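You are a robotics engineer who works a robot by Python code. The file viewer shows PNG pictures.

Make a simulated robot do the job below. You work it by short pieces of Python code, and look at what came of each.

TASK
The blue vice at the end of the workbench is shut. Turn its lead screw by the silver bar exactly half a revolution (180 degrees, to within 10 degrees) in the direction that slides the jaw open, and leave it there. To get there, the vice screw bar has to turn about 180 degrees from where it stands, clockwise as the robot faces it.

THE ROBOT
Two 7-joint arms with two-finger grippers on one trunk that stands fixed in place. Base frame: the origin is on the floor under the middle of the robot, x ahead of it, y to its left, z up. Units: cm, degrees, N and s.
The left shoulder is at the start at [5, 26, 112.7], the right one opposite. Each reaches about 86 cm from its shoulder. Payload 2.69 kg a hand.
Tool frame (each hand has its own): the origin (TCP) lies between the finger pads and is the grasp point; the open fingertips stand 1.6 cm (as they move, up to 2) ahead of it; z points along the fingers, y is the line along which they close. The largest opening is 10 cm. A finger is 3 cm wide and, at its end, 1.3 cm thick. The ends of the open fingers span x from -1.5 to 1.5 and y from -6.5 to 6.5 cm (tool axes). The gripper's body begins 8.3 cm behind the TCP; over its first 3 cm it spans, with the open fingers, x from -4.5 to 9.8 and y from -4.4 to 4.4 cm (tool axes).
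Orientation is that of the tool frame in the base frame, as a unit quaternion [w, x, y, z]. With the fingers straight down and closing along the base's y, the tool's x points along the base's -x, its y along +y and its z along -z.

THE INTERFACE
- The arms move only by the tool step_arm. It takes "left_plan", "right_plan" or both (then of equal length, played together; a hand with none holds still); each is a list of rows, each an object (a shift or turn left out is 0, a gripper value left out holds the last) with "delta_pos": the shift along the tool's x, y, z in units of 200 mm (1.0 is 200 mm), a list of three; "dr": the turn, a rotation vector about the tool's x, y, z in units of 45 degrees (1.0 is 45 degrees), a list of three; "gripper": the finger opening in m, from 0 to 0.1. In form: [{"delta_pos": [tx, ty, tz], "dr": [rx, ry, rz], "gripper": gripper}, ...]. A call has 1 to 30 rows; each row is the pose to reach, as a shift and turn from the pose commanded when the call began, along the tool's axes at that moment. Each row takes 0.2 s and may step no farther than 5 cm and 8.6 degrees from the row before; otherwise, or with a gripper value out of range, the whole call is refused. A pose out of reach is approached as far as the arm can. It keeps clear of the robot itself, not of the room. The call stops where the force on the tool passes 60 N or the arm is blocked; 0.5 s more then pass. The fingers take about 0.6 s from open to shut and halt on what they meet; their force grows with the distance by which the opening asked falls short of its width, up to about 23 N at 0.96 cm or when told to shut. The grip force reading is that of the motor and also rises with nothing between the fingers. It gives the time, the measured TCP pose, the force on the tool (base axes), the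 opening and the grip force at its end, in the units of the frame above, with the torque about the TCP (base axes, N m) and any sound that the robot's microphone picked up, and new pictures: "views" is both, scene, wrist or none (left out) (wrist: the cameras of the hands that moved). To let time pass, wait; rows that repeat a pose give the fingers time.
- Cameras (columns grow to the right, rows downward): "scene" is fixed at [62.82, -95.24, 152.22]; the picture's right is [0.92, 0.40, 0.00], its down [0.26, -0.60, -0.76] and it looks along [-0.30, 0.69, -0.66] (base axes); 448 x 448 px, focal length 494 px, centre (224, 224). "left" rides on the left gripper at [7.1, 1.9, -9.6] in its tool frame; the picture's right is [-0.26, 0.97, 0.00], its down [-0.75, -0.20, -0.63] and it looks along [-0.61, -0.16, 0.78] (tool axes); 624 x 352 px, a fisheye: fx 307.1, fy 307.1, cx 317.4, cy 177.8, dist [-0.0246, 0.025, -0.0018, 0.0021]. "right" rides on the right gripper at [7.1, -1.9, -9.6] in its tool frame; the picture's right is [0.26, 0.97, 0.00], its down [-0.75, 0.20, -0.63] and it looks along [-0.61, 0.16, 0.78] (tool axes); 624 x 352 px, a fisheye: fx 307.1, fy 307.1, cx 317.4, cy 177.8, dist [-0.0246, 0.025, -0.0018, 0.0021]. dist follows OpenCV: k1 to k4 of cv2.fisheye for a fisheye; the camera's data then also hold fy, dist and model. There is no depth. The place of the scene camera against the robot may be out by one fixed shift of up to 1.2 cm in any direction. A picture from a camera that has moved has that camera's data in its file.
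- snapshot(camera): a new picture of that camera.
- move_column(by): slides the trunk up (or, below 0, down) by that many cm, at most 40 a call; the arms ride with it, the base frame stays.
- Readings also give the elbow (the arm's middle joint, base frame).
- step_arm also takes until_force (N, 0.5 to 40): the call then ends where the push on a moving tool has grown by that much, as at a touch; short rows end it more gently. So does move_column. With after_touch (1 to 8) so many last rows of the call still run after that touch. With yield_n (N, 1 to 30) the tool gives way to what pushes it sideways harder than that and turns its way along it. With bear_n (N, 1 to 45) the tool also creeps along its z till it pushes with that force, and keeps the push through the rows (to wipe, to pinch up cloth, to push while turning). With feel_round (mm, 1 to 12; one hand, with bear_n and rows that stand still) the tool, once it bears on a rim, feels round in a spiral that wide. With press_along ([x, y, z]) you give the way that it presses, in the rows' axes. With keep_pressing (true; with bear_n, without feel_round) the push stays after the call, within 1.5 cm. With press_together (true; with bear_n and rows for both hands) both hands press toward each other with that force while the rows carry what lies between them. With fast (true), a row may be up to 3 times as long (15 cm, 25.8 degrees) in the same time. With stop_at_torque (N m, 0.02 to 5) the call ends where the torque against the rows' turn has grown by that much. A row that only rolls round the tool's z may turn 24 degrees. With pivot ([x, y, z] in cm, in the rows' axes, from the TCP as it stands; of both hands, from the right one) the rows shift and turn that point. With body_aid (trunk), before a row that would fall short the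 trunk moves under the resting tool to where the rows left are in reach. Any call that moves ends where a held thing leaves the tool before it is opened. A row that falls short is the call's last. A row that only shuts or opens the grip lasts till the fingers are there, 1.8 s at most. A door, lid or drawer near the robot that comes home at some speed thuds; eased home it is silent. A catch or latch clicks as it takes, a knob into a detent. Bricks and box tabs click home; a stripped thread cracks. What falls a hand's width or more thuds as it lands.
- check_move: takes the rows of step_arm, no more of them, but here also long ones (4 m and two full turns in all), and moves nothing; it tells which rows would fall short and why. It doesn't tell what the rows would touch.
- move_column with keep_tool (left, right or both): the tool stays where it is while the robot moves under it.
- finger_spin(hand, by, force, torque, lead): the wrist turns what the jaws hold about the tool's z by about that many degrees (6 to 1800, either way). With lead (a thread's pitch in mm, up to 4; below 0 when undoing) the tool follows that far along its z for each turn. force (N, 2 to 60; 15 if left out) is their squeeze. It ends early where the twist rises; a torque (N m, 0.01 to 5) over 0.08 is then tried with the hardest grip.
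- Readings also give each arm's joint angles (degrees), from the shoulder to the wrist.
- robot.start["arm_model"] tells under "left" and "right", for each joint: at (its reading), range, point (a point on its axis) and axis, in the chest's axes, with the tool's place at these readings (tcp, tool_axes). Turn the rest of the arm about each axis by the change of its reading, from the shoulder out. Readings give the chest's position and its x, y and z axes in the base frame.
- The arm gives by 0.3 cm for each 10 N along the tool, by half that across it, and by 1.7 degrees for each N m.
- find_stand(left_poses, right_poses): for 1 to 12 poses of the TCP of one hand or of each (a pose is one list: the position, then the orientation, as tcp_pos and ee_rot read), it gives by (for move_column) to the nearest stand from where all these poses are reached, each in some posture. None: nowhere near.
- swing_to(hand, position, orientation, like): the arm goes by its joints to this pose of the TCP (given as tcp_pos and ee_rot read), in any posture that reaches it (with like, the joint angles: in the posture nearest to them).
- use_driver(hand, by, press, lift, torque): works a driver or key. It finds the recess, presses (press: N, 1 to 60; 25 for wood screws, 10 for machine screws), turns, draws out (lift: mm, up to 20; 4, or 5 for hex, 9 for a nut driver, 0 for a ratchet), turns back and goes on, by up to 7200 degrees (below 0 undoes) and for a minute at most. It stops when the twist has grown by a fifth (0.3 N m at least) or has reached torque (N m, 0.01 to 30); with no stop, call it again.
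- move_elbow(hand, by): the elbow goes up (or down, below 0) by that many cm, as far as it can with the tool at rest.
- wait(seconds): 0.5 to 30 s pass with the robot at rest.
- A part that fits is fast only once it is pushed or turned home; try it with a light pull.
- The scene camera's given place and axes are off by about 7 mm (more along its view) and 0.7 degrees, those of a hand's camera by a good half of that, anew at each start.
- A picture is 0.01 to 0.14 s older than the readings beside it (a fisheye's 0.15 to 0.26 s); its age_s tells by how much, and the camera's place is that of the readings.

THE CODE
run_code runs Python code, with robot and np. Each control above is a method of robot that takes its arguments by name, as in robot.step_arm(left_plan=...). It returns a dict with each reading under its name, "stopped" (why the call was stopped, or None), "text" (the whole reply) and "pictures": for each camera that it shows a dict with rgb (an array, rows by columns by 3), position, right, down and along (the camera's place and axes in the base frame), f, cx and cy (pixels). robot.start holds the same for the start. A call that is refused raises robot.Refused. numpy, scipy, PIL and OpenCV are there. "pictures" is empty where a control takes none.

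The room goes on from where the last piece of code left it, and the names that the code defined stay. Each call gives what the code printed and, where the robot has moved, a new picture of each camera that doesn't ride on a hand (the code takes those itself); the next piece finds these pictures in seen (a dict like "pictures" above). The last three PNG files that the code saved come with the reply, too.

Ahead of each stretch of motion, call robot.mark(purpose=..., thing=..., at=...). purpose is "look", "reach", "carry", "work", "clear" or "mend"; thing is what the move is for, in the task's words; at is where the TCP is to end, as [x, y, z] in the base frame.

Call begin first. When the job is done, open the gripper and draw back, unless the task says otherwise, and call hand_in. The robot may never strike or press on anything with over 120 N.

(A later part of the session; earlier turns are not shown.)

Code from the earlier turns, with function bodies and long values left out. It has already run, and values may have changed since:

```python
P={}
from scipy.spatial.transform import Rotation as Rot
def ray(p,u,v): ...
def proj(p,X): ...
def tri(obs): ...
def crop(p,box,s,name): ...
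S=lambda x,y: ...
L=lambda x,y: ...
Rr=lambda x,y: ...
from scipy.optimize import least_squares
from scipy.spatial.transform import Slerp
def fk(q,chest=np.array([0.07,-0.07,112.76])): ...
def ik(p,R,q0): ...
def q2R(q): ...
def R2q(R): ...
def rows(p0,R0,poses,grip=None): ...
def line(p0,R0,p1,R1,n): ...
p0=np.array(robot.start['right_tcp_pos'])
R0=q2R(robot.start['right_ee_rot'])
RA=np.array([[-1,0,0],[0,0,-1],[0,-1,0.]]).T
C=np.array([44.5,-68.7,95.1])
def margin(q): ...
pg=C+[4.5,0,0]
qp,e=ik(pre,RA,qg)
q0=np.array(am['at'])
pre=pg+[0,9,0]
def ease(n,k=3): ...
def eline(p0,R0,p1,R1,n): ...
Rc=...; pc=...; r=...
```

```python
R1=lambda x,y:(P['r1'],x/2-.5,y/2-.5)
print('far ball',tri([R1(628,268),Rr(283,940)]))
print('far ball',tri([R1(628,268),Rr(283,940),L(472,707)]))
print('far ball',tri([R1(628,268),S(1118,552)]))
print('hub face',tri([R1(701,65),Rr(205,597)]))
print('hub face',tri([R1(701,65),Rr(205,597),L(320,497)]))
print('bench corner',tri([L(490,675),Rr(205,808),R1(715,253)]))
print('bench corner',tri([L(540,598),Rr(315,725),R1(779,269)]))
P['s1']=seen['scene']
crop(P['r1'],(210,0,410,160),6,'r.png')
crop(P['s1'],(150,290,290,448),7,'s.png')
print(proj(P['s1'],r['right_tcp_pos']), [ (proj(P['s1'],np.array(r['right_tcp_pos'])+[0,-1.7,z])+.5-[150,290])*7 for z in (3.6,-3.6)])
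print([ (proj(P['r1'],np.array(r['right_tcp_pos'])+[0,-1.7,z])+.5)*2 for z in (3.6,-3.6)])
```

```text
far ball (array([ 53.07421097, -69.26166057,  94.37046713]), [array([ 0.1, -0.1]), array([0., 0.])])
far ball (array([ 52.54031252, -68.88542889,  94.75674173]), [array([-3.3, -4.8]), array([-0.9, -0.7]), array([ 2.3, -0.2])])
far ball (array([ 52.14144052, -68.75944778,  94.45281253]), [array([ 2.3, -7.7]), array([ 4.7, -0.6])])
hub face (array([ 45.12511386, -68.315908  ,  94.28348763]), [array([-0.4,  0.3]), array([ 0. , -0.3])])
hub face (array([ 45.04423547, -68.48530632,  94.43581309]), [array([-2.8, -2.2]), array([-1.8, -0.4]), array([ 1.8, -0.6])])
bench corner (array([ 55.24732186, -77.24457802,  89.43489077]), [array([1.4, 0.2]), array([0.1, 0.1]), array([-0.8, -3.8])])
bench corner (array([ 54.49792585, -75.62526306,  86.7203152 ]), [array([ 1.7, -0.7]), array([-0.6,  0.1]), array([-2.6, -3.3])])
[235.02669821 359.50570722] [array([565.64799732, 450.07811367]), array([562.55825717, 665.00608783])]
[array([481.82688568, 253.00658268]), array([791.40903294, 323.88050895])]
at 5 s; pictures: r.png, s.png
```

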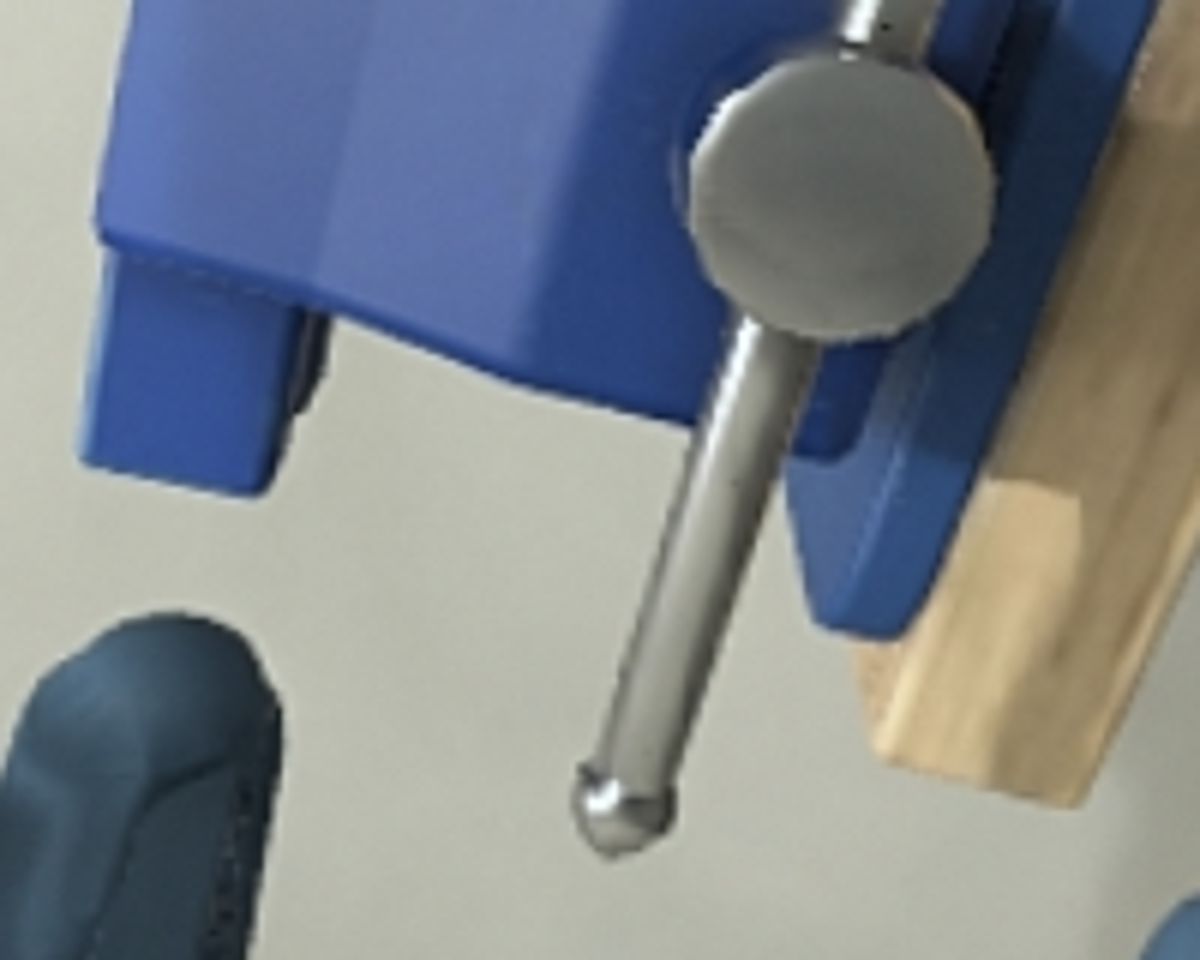

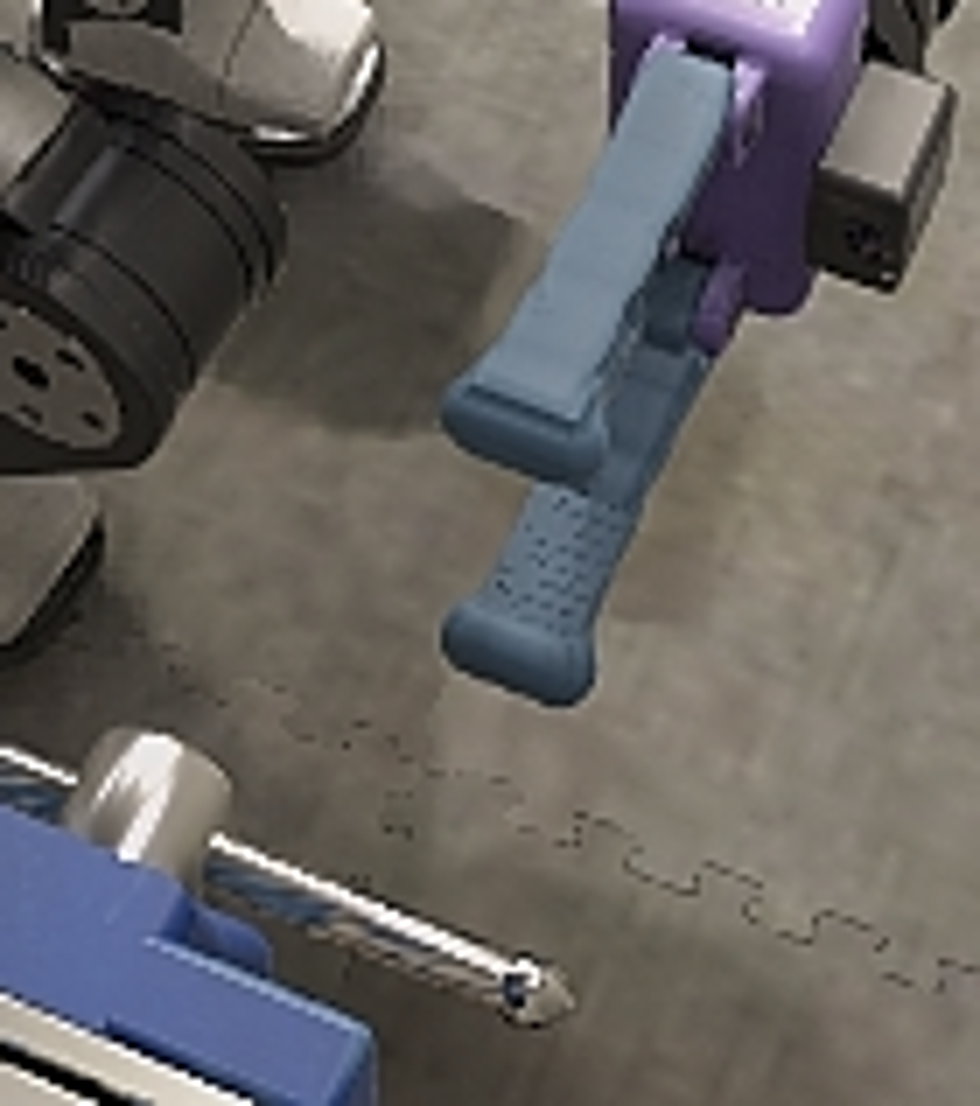

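```python
Z=lambda x,y:('r1',210+x/6-.5,y/6-.5)
s0=lambda x,y:('scene',40+x/6-.5,340+y/6-.5)
s1=lambda x,y:('scene',150+x/7-.5,290+y/7-.5)
l0=lambda x,y:('left',x/8-.5,130+y/8-.5)
r0=lambda x,y:('right',x/7-.5,40+y/7-.5)
l1=lambda x,y:('l1',x/5-.5,130+y/5-.5)
obs={'far':[Z(624,808),r0(283,938),l0(472,707),s0(1116,552)],
 'near':[s0(472,280),r0(63,175)],
 'hub':[Z(842,197),r0(205,597),l0(320,497)],
 'bc_top':[Z(882,757),r0(205,808),l0(490,678)],
 'bc_bot':[Z(1078,808),r0(315,725),l0(540,598)],
 'jaw_top':[Z(82,462),l0(240,925),s0(975,580),l1(48,740)],
 'jaw_bot':[Z(262,495),l0(288,855),l1(79,693)],
 'body_top':[Z(100,240),s0(820,455)],
 }
tcp1=np.array(r['right_tcp_pos'])
known=[(tcp1+[0,-1.2,3.65],s1(524,430)),(tcp1+[0,-1.2,-3.65],s1(519,656))]
camof={'scene':0,'left':1,'l1':1,'right':2,'r1':2}
def adj(p,e):
    M=np.array([p['right'],p['down'],p['along']]).T;M2=M@Rot.from_rotvec(np.radians(e[3:])).as_matrix()
    d=dict(p);d['position']=p['position']+M@e[:3];d['right'],d['down'],d['along']=M2.T;return d
names=list(obs)
sig=np.r_[[.5,.5,.8],[.5]*3,[.25]*3,[.3]*3,[.25]*3,[.3]*3]
def res(x):
    E=x[:18].reshape(3,6);X=x[18:].reshape(-1,3);cs={k:adj(P[k],E[i]) for k,i in camof.items()}
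    o=list(x[:18]/sig)
    for n,Xi in zip(names,X):
        for c,u,v in obs[n]: o+=list((proj(cs[c],Xi)-[u,v])/0.7)
    for Xi,(c,u,v) in known: o+=list((proj(cs[c],Xi)-[u,v])/1.0)
    return np.array(o)
x0=np.r_[np.zeros(18),np.concatenate([tri([(P[c],u,v) for c,u,v in obs[n]])[0] for n in names])]
s=least_squares(res,x0);E=s.x[:18].reshape(3,6);print(E.round(2),np.sqrt((s.fun**2).mean()))
sd=np.sqrt(np.diag(np.linalg.inv(s.jac.T@s.jac)))[18:].reshape(-1,3)
X=dict(zip(names,s.x[18:].reshape(-1,3)))
for n,d in zip(names,sd): print(n,X[n].round(2),d.round(2))
print('mid',(X['far']+X['near'])/2,X['far']-X['near'])
cs={k:adj(P[k],E[i]) for k,i in camof.items()}
def onplane(ob,ax,val):
    o,d=ray(cs[ob[0]],ob[1],ob[2]);return o+d*(val-o[ax])/d[ax]
zt=X['jaw_top'][2]
print('jaw line',onplane(s0(220,403),2,zt),onplane(s0(760,642),2,zt),onplane(s0(298,288),2,zt),onplane(s0(975,580),2,zt))
xb=X['body_top'][0]
print('body side profile',[onplane(Z(*a),0,xb).round(1) for a in [(100,240),(315,305),(515,380),(690,428),(845,462)]])
print('hub rim',[onplane(Z(*a),1,X['hub'][1]).round(2) for a in [(688,190),(995,195),(845,52),(840,343)]])
print('hub back top',onplane(r0(52,590),2,X['hub'][2]+1.5))
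print([ (proj(cs['r1'],tcp1+[x,-1.2,z])+.5)*2 for z in (3.65,-3.65) for x in (-.85,.85)])
```

```text
[[ 0.49 -0.1  -0.4   0.12  0.36 -0.24]
 [ 0.32 -0.08  0.02  0.22  0.32  0.02]
 [ 0.03 -0.19  0.17  0.03  0.17 -0.1 ]] 0.585888994924087
far [ 52.52 -68.59  94.44] [0.12 0.14 0.15]
near [ 37.26 -68.69  94.55] [0.15 0.16 0.19]
hub [ 44.92 -67.82  94.34] [0.13 0.25 0.17]
bc_top [ 55.1  -76.7   89.39] [0.27 0.44 0.23]
bc_bot [ 54.43 -75.33  86.45] [0.3  0.51 0.29]
jaw_top [ 51.89 -73.63 102.28] [0.13 0.17 0.19]
jaw_bot [ 51.88 -73.65  99.73] [0.18 0.34 0.18]
body_top [ 48.42 -72.69 102.31] [0.13 0.19 0.2 ]
mid [ 44.89040924 -68.6396399   94.49835097] [15.25167844  0.1030792  -0.10859629]
jaw line [ 37.96210754 -76.15523539 102.28355982] [ 49.012157   -76.07960101 102.28355982] [ 37.90325211 -73.66388665 102.28355982] [ 51.90689189 -73.63581852 102.28355982]
body side profile [array([ 48.4, -72.6, 102.3]), array([ 48.4, -71.6,  99.3]), array([ 48.4, -70.4,  96.8]), array([ 48.4, -70.2,  94.8]), array([ 48.4, -70.5,  92.9])]
hub rim [array([ 45.27, -67.82,  95.75]), array([ 44.45, -67.82,  92.95]), array([ 43.54, -67.82,  94.74]), array([ 46.35, -67.82,  93.91])]
hub back top [ 44.24230534 -70.25494542  95.84396959]
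[array([474.46174404, 236.84510821]), array([465.14483365, 305.170131  ]), array([812.38417759, 316.41421671]), array([781.71130787, 373.85421125])]
at 5 s; pictures: none, as the robot has not moved
```

```python
C=np.array([44.9,-67.9,94.42]);RAD=4.9
pg=C+[RAD,0,0]
robot.mark(purpose='reach',thing='silver bar of the vice',at=pg.tolist())
r=robot.step_arm(right_plan=rows(pc,Rc,eline(pc,Rc,pg,RA,7),np.linspace(0.056,0.03,7)))
pc,Rc=pg.copy(),RA.copy()
def show(r): print(r['stopped'],*[f"{k[6:]}={r[k]}" for k in r if k.startswith('right')],[l for l in r['text'].split('\n') if 'sound' in l or 'hear' in l],sep='\n')
show(r)
P['r2']=robot.snapshot(camera='right')['pictures']['right']
P['s2']=robot.snapshot(camera='scene')['pictures']['scene']
crop(P['r2'],(0,0,624,352),2,'r.png');crop(P['s2'],(100,330,260,448),7,'s.png')
print((proj(adj(P['r2'],E[2]),X['far'])+.5)*2)
```

```text
None
tcp_pos=[49.77, -67.83, 94.35]
ee_rot=[0.002, 0.002, -0.707, 0.708]
wrist_force=[-0.5, -0.6, 0.4]
ft_torque=[-0.01, -0.01, 0.01]
finger_gap=3.04
grasp_force=0.0
joint angles=[-55.0, 139.1, 7.5, 85.2, -131.4, 92.6, -133.8]
elbow=[26.49, -47.68, 116.53]
joints allow a turn about the tool's z of=[320.0, -40.0]
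[]
[600.26997577 418.13165117]
at 6 s; pictures: scene, r.png, s.png
```

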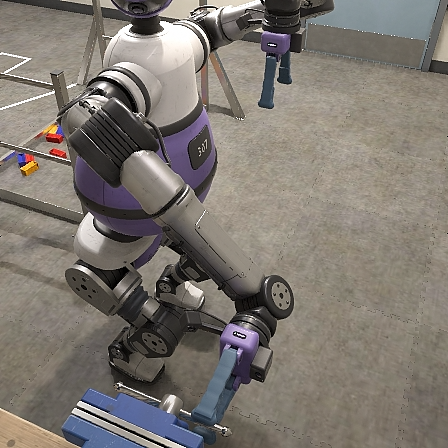

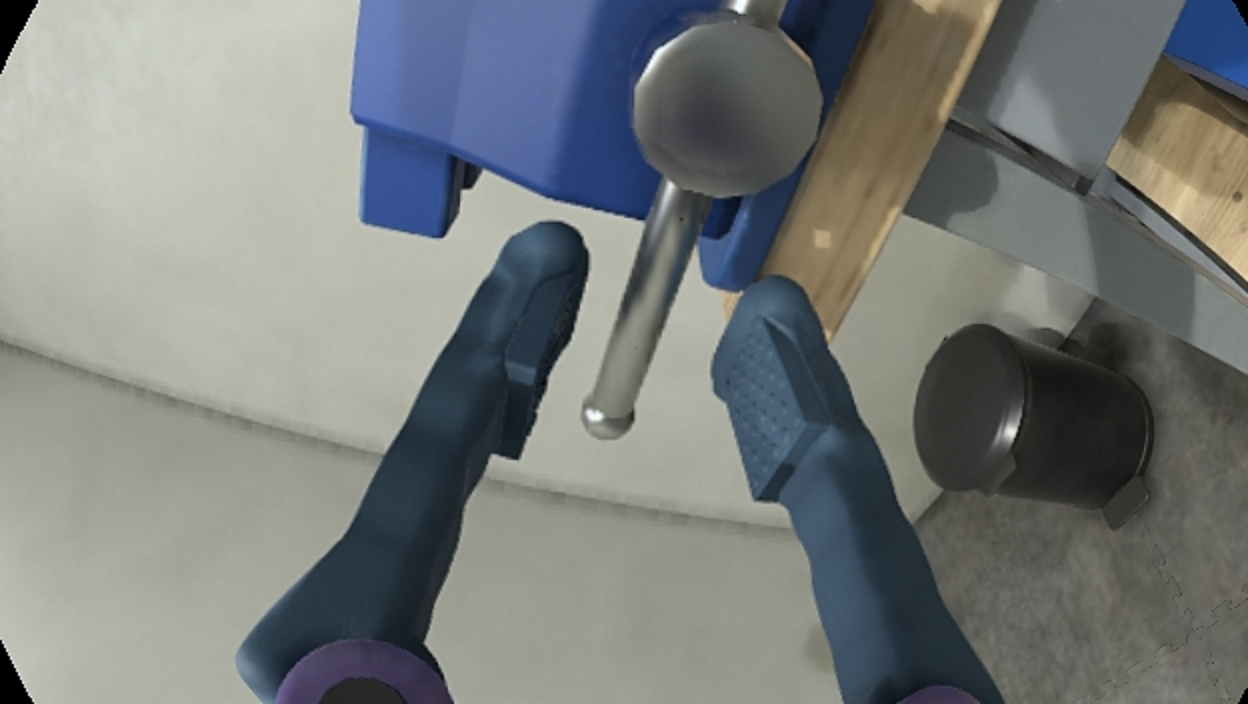

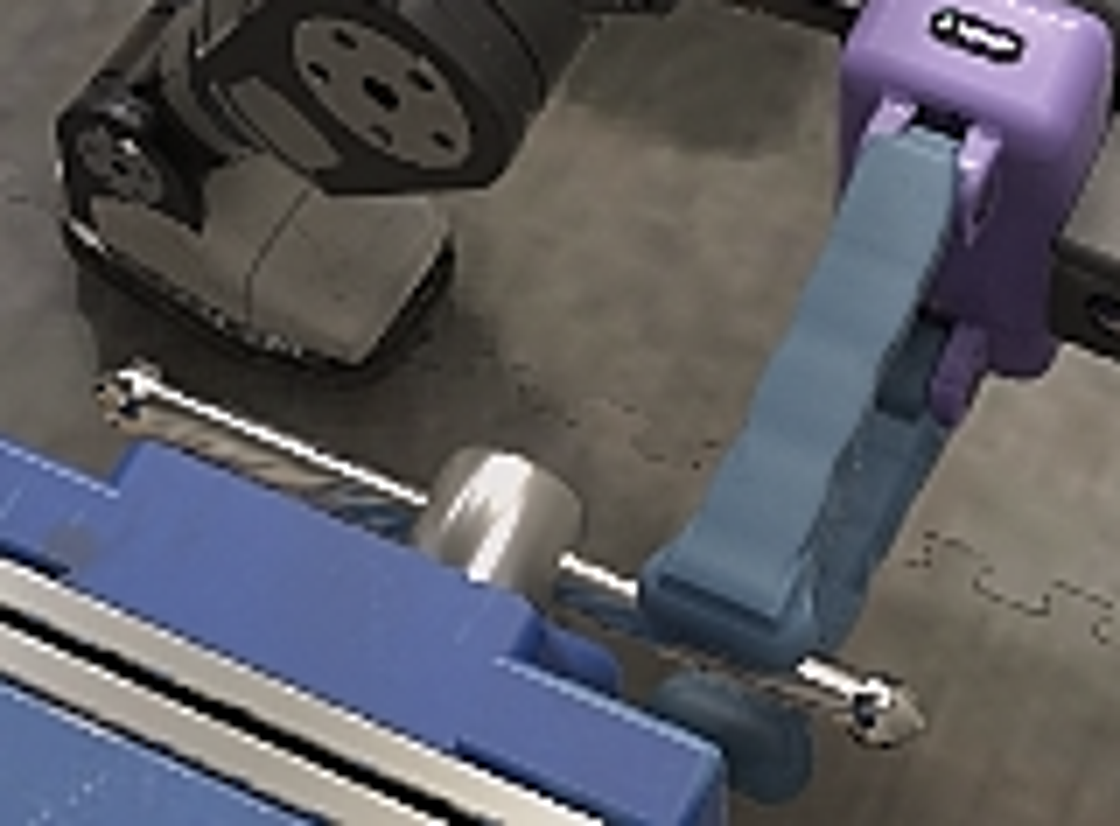

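```python
r2=lambda x,y:('r2',x/2-.5,y/2-.5)
camof['r2']=2
obs['far'].append(r2(608,415));obs['hub'].append(r2(728,108));obs['jaw_top'].append(r2(361,223));obs['jaw_bot'].append(r2(443,238));obs['body_top'].append(r2(352,119))
tcp2=np.array(r['right_tcp_pos'])
s2=lambda x,y:('scene',100+x/7-.5,330+y/7-.5)
known+= [(tcp2+[0,-1.3,2.15],s2(728,615)),(tcp2+[0,-1.3,-2.15],s2(733,740))]
s=least_squares(res,s.x,loss='soft_l1');E=s.x[:18].reshape(3,6);print(E.round(2),np.sqrt((s.fun**2).mean()))
X=dict(zip(names,s.x[18:].reshape(-1,3)))
for n in names: print(n,X[n].round(2))
print('mid',(X['far']+X['near'])/2,X['far']-X['near'])
cs={k:adj(P[k],E[i]) for k,i in camof.items()}
xb=X['body_top'][0]
print('body side profile',[onplane(r2(*a),0,xb).round(1) for a in [(452,150),(548,196),(643,220),(722,238)]])
print('corner',tri([(cs['r2'],)+r2(722,238)[1:],(cs['r1'],)+Z(845,462)[1:]]))
print('hub rim',[onplane(r2(*a),1,X['hub'][1]).round(2) for a in [(634,105),(822,105),(730,22),(727,198)]])
def arc(a,dy=0):
    Ra=Rot.from_rotvec([0,-np.radians(a),0]).as_matrix();return (C+Ra@np.array([RAD,0,0])+[0,dy,0],Ra@RA)
print(robot.check_move(right_plan=rows(pc,Rc,[arc(a) for a in np.arange(7,190,7)]))['text'])
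```

```text
[[ 0.31 -0.06 -0.67  0.2   0.51 -0.25]
 [ 0.38 -0.13  0.01  0.25  0.4   0.18]
 [-0.05  0.04 -0.11  0.3   0.77  0.28]] 0.7109853888276231
far [ 52.51 -68.5   94.22]
near [ 37.19 -68.65  94.4 ]
hub [ 44.81 -67.66  94.18]
bc_top [ 54.95 -76.43  89.15]
bc_bot [ 54.25 -74.99  86.23]
jaw_top [ 51.84 -73.65 102.11]
jaw_bot [ 51.85 -73.72  99.52]
body_top [ 48.31 -72.74 102.21]
mid [ 44.84899355 -68.5774731   94.31067613] [15.3264338   0.15503893 -0.18097979]
body side profile [array([ 48.3, -71.9,  99.2]), array([ 48.3, -70.4,  96.6]), array([ 48.3, -70.3,  94.5]), array([ 48.3, -70.4,  92.7])]
corner (array([ 48.31466635, -70.36102243,  92.69605995]), [array([-0.7,  0.2]), array([ 0.4, -0.1])])
hub rim [array([ 45.18, -67.66,  95.61]), array([ 44.24, -67.66,  92.73]), array([ 43.45, -67.66,  94.59]), array([ 46.32, -67.66,  93.67])]
right hand would fall short: row 26, 27 (row 26: joint 2, 7 at its end (1 is at the shoulder); short by 0.2 cm and 121.0 degrees; another posture of the arm reaches the last pose; with body_aid the robot looks for a place from which the rows are in reach)
at 6 s; pictures: scene
```

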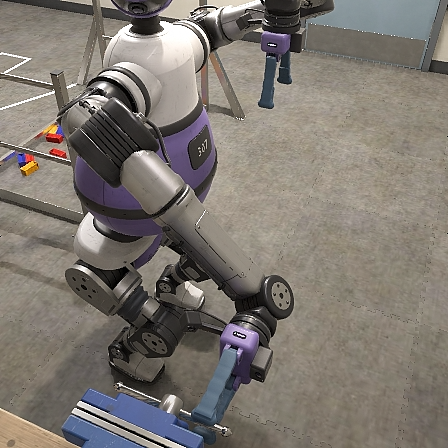

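```python
C=np.array([44.87,-67.9,94.35]);RAD=4.93
robot.mark(purpose='work',thing='silver bar of the vice',at=arc(180)[0].tolist())
r=robot.step_arm(right_plan=rows(pc,Rc,[(pc,Rc)],0.0))
show(r)
P['r3']=robot.snapshot(camera='right')['pictures']['right'];crop(P['r3'],(0,0,624,352),2,'r0.png')
if not r['stopped'] and 0.4<r['right_finger_gap']<1.4 and np.linalg.norm(r['right_wrist_force'])<15:
    angs=[2,5,10,15,20,25,30,35,40]
    r=robot.step_arm(right_plan=rows(pc,Rc,[arc(a) for a in angs]),until_force=25)
    show(r)
    if not r['stopped']: pc,Rc=arc(40)
    P['r4']=robot.snapshot(camera='right')['pictures']['right'];crop(P['r4'],(0,0,624,352),2,'r.png')
    crop(robot.snapshot(camera='scene')['pictures']['scene'],(50,330,260,448),6,'s.png')
```

```text
None
tcp_pos=[49.87, -67.9, 94.57]
ee_rot=[0.001, 0.0, -0.705, 0.71]
wrist_force=[0.6, -2.9, 6.1]
mean force=[-0.05, -1.52, 2.51]
ft_torque=[-0.09, 0.01, -0.03]
finger_gap=0.91
grasp_force=23.2
joint angles=[-54.8, 139.1, 7.3, 85.1, -131.6, 92.6, -133.8]
elbow=[26.49, -47.68, 116.53]
joints allow a turn about the tool's z of=[320.0, -40.0]
[]
None
tcp_pos=[48.79, -67.91, 97.58]
ee_rot=[-0.242, -0.237, -0.665, 0.666]
wrist_force=[5.1, -4.2, 5.3]
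ft_torque=[-0.08, 0.11, -0.02]
finger_gap=0.91
grasp_force=22.9
joint angles=[-49.1, 132.3, 11.9, 89.5, -138.8, 97.4, -100.5]
elbow=[23.2, -49.93, 116.96]
joints allow a turn about the tool's z of=[290.0, -80.0]
[]
at 10 s; pictures: scene, r0.png, r.png, s.png
```

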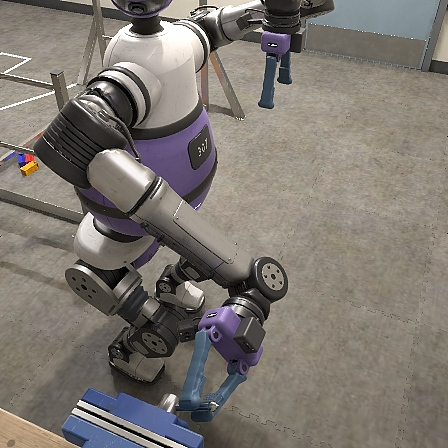

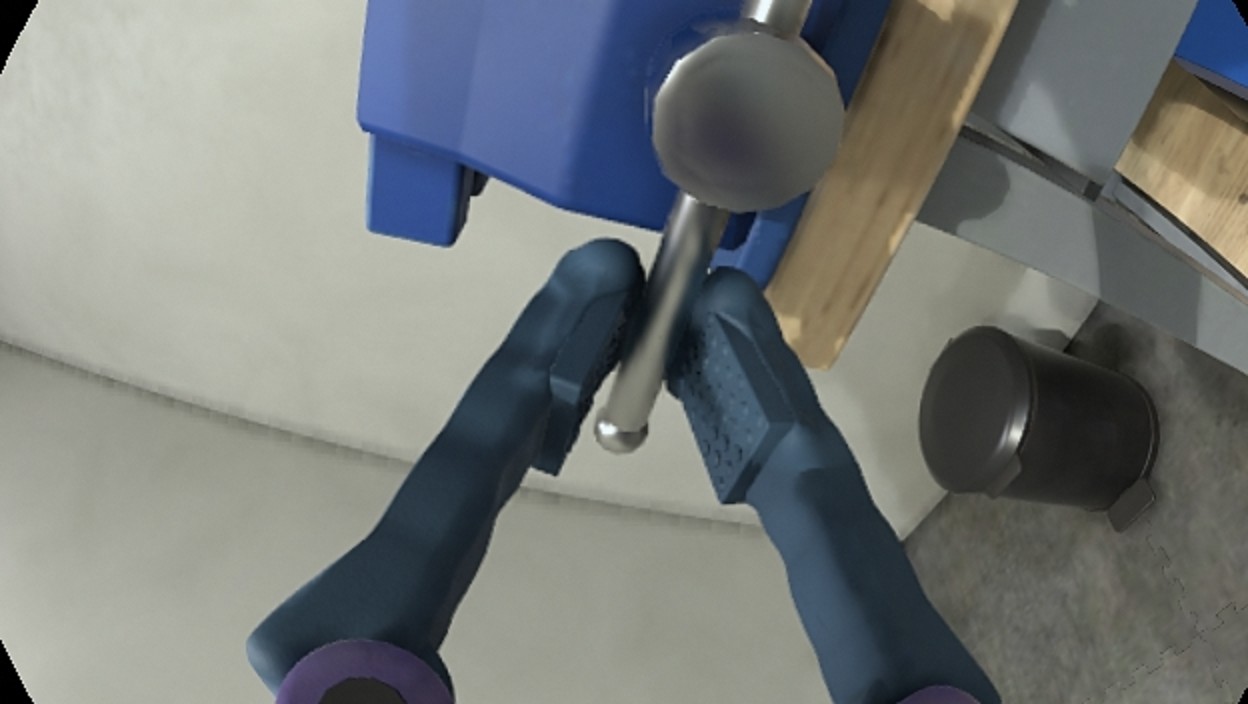

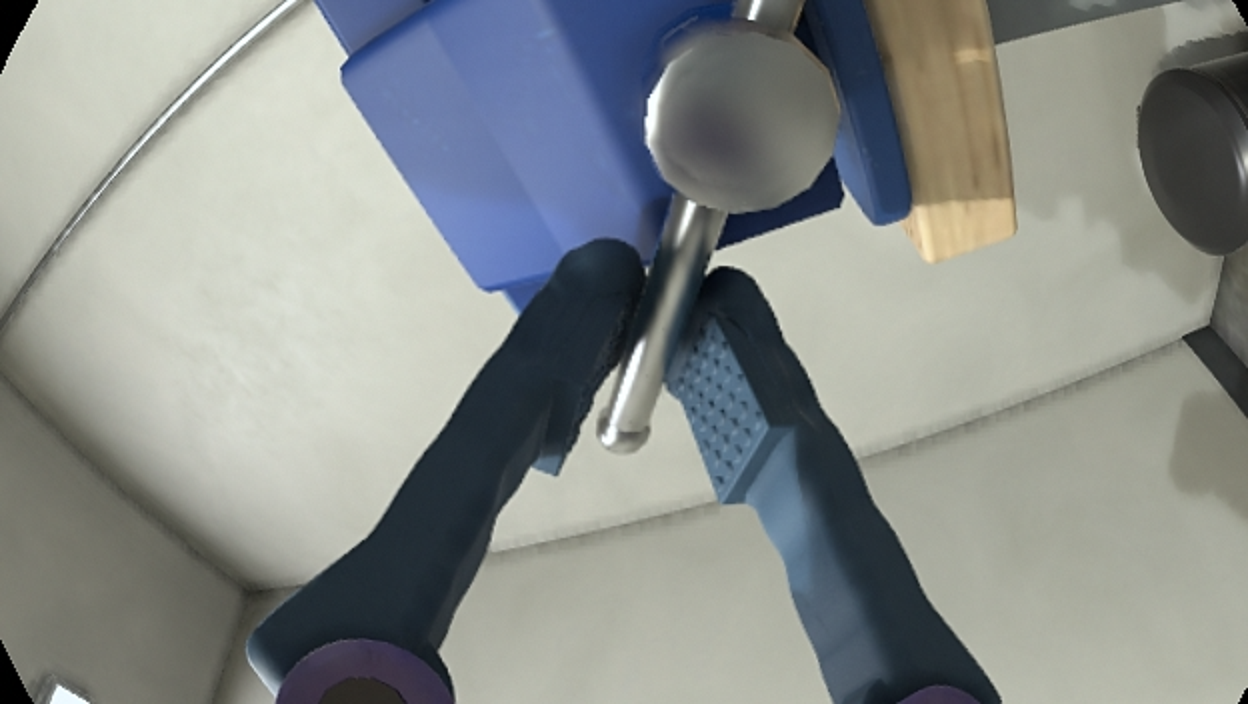

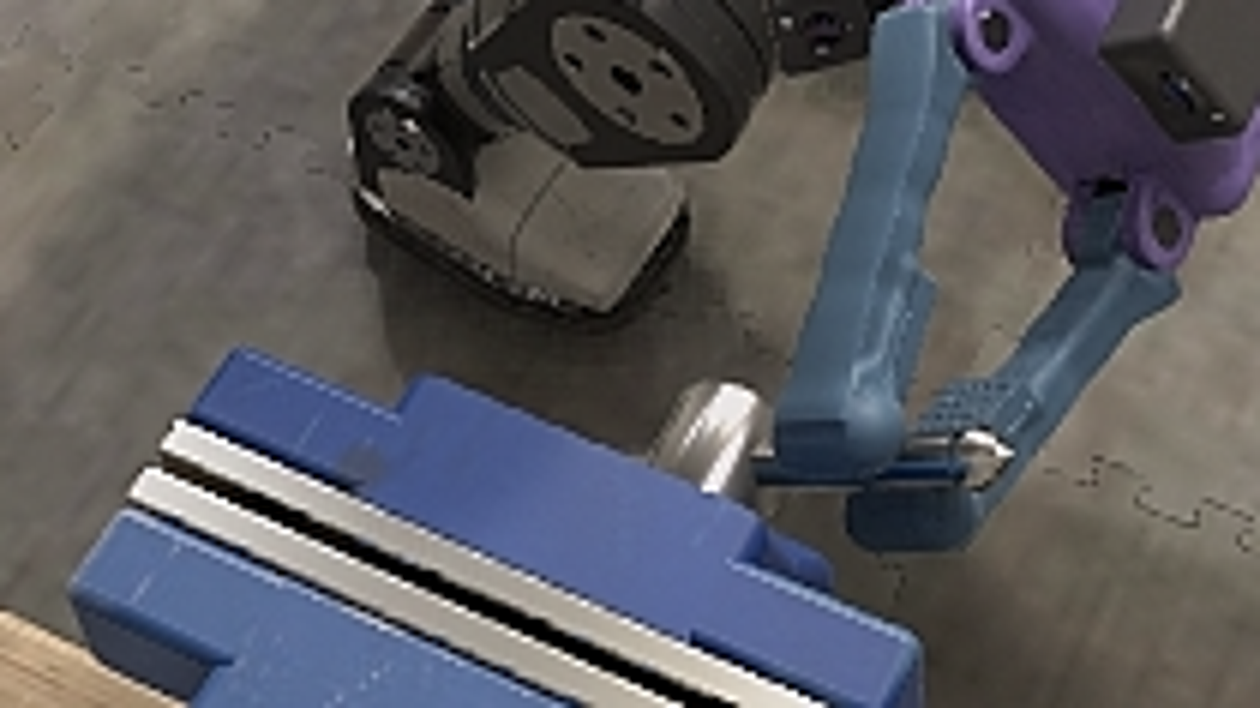

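```python
C=np.array([44.92,-67.9,94.55]);RAD=4.95
angs=40+140*ease(24)
plan=rows(pc,Rc,[arc(a,0.1*(a-40)/140) for a in angs])
t=robot.check_move(right_plan=plan)['text'];print(t)
if 'every row' in t:
    r=robot.step_arm(right_plan=plan,until_force=25)
    show(r)
    if not r['stopped']: pc,Rc=arc(180,0.1)
    Rm=q2R(r['right_ee_rot']);print('tool angle',np.degrees(np.arctan2(-Rm[2,0],-Rm[0,0])))
    P['r5']=robot.snapshot(camera='right')['pictures']['right'];crop(P['r5'],(0,0,624,352),2,'r.png')
    crop(P['scene'],(50,330,260,448),6,'s0.png')
    crop(robot.snapshot(camera='scene')['pictures']['scene'],(50,330,260,448),6,'s.png')
```

```text
every row is in reach
None
tcp_pos=[40.14, -67.71, 94.63]
ee_rot=[0.709, 0.706, 0.001, 0.003]
wrist_force=[6.9, -1.4, 3.4]
ft_torque=[-0.07, -0.09, 0.01]
finger_gap=0.79
grasp_force=22.9
joint angles=[-38.6, 129.2, -3.6, 106.6, -140.4, 100.5, 52.1]
elbow=[19.54, -51.81, 119.11]
joints allow a turn about the tool's z of=[140.0, -230.0]
[]
tool angle -179.83871945733617
at 15 s; pictures: scene, r.png, s0.png, s.png
```

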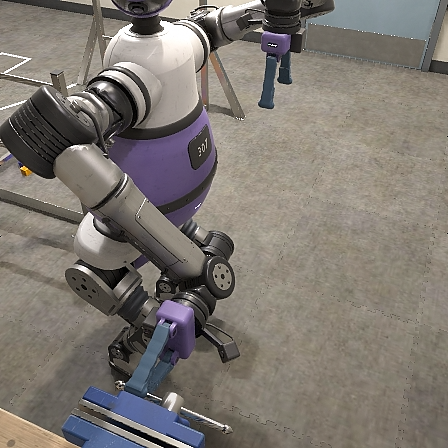

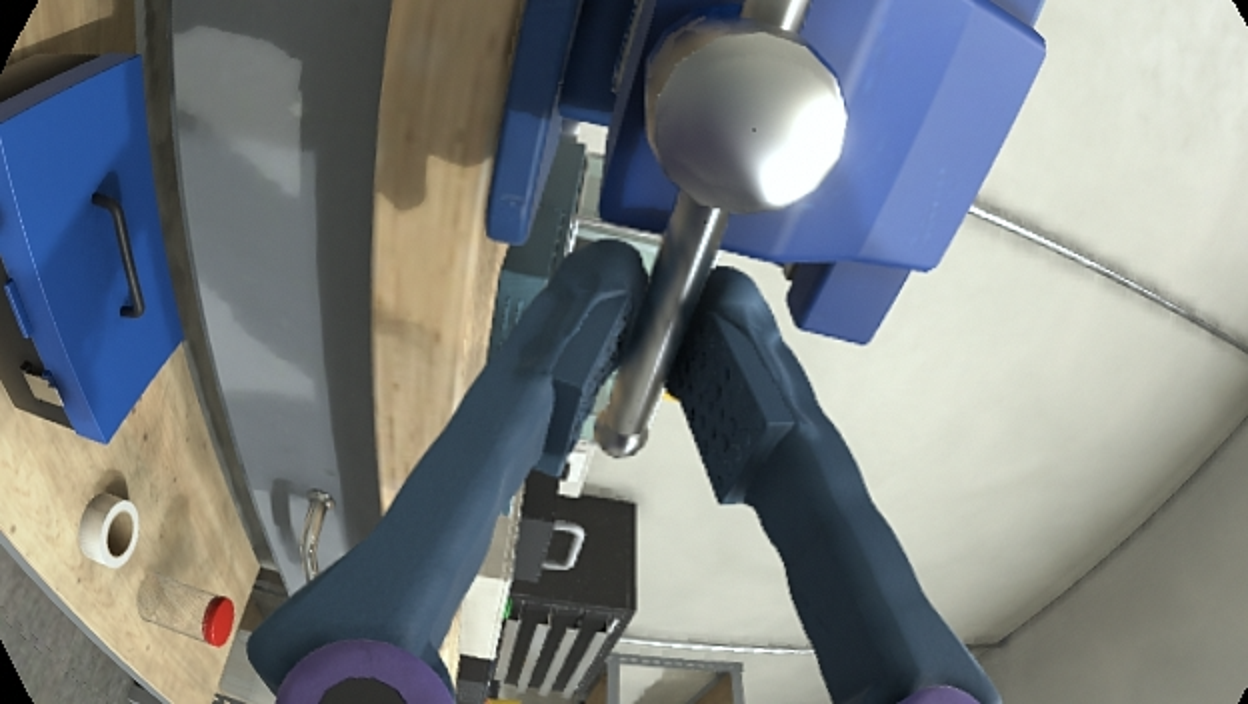

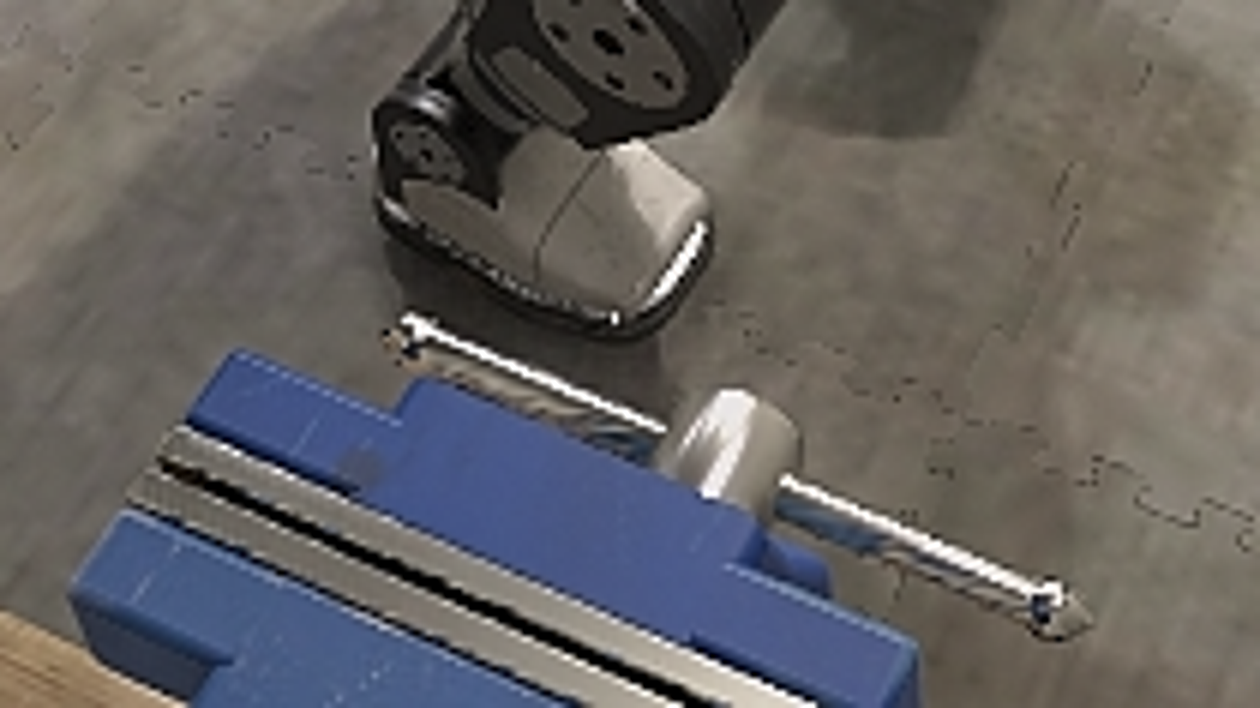

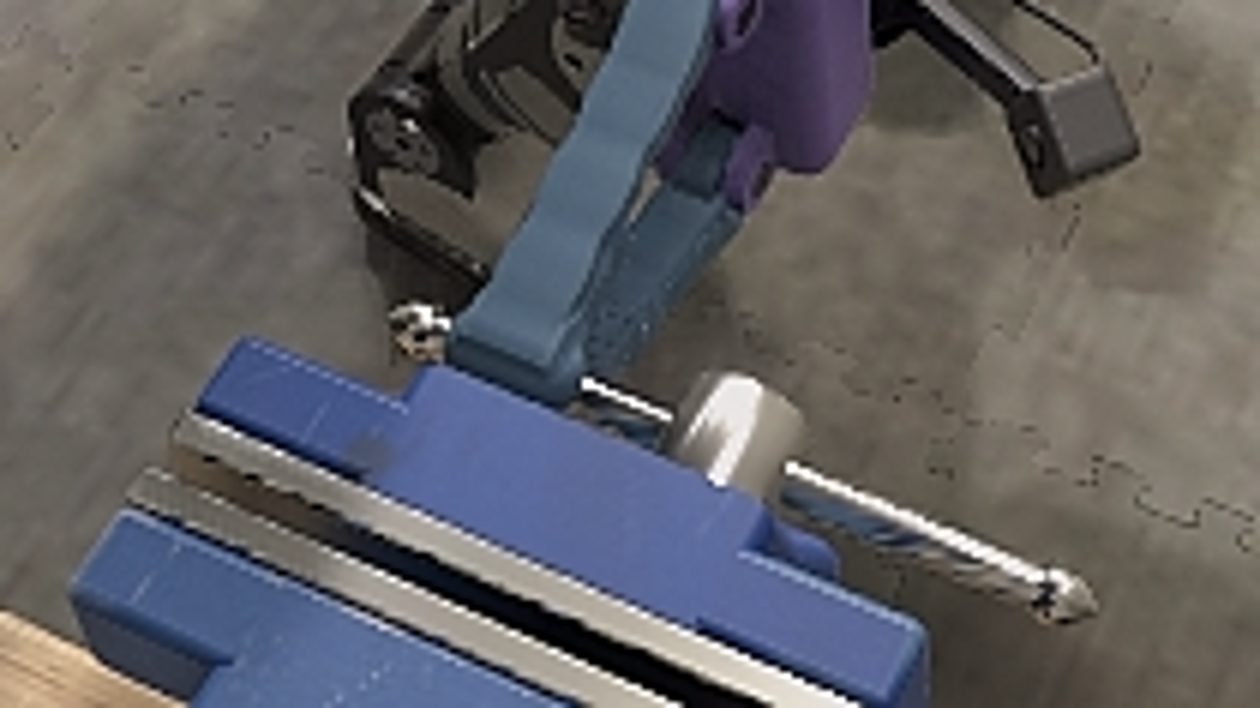

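```python
back=pc+[0,12,0]
poses=[(pc,Rc)]+eline(pc,Rc,back,Rc,7)
plan=rows(pc,Rc,poses,[0.035,0.04,0.05,0.06,0.07,0.08,0.08,0.08])
t=robot.check_move(right_plan=plan)['text'];print(t)
if 'every row' in t:
    robot.mark(purpose='clear',thing='silver bar of the vice',at=back.tolist())
    r=robot.step_arm(right_plan=plan);show(r)
    P['r6']=robot.snapshot(camera='right')['pictures']['right'];crop(P['r6'],(0,0,624,352),2,'r.png')
    P['s6']=robot.snapshot(camera='scene')['pictures']['scene'];crop(P['s6'],(50,330,260,448),6,'s.png')
```

```text
every row is in reach
None
tcp_pos=[39.82, -55.63, 94.4]
ee_rot=[0.706, 0.708, 0.002, 0.0]
wrist_force=[-1.4, 0.1, -0.4]
ft_torque=[0.0, 0.02, -0.01]
finger_gap=7.98
grasp_force=0.2
joint angles=[-46.1, 138.2, 10.4, 117.3, -126.0, 115.0, 61.0]
elbow=[24.29, -47.84, 119.58]
joints allow a turn about the tool's z of=[110.0, -230.0]
[]
at 18 s; pictures: scene, r.png, s.png
```

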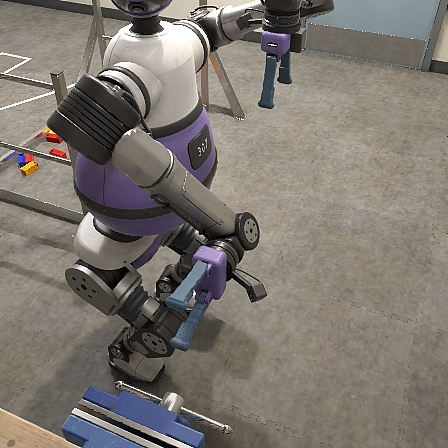

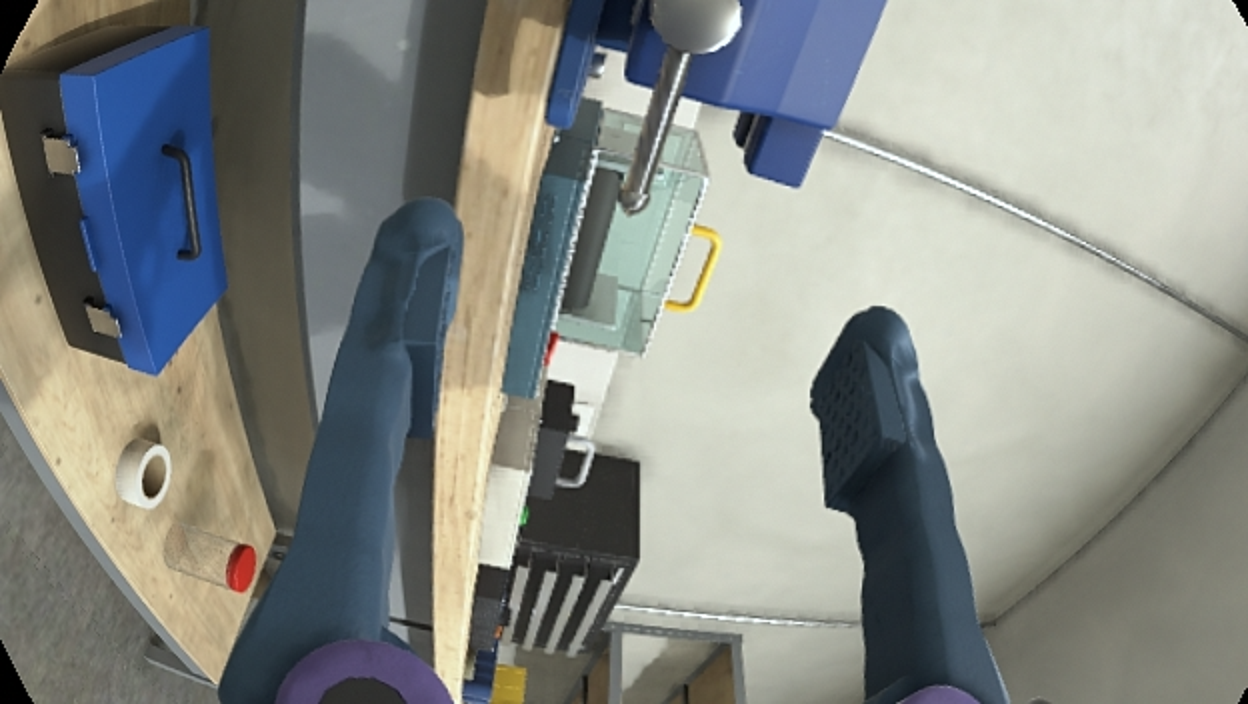

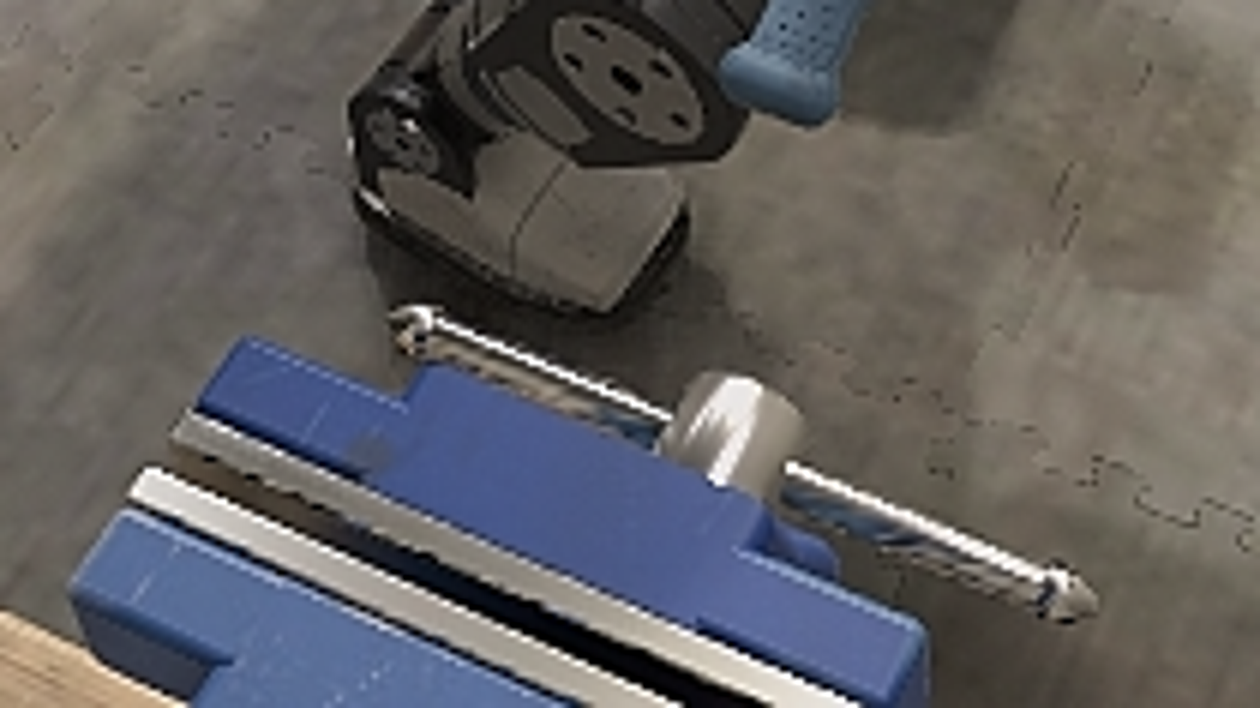

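```python
sx=lambda x,y:('scene',50+x/6-.5,330+y/6-.5)
dj=onplane(sx(247,336),2,102.2)-onplane(sx(238,348),2,102.2);print('jaw shift',dj.round(2))
A=[]
for n,f,y in [((412,340),(1057,612),-68.6),((419,331),(1065,595),-68.6+dj[1])]:
    d=onplane(sx(*f),1,y)-onplane(sx(*n),1,y);A.append(np.degrees(np.arctan2(d[2],d[0])))
print(A,'turn',180+A[1]-A[0])
```

```text
jaw shift [0.01 0.28 0.  ]
[np.float64(0.09940723328008536), np.float64(1.2593868707053228)] turn 181.15997963742524
at 18 s; pictures: none, as the robot has not moved
```

Request:
hand_in()

```text
Handed in.
```

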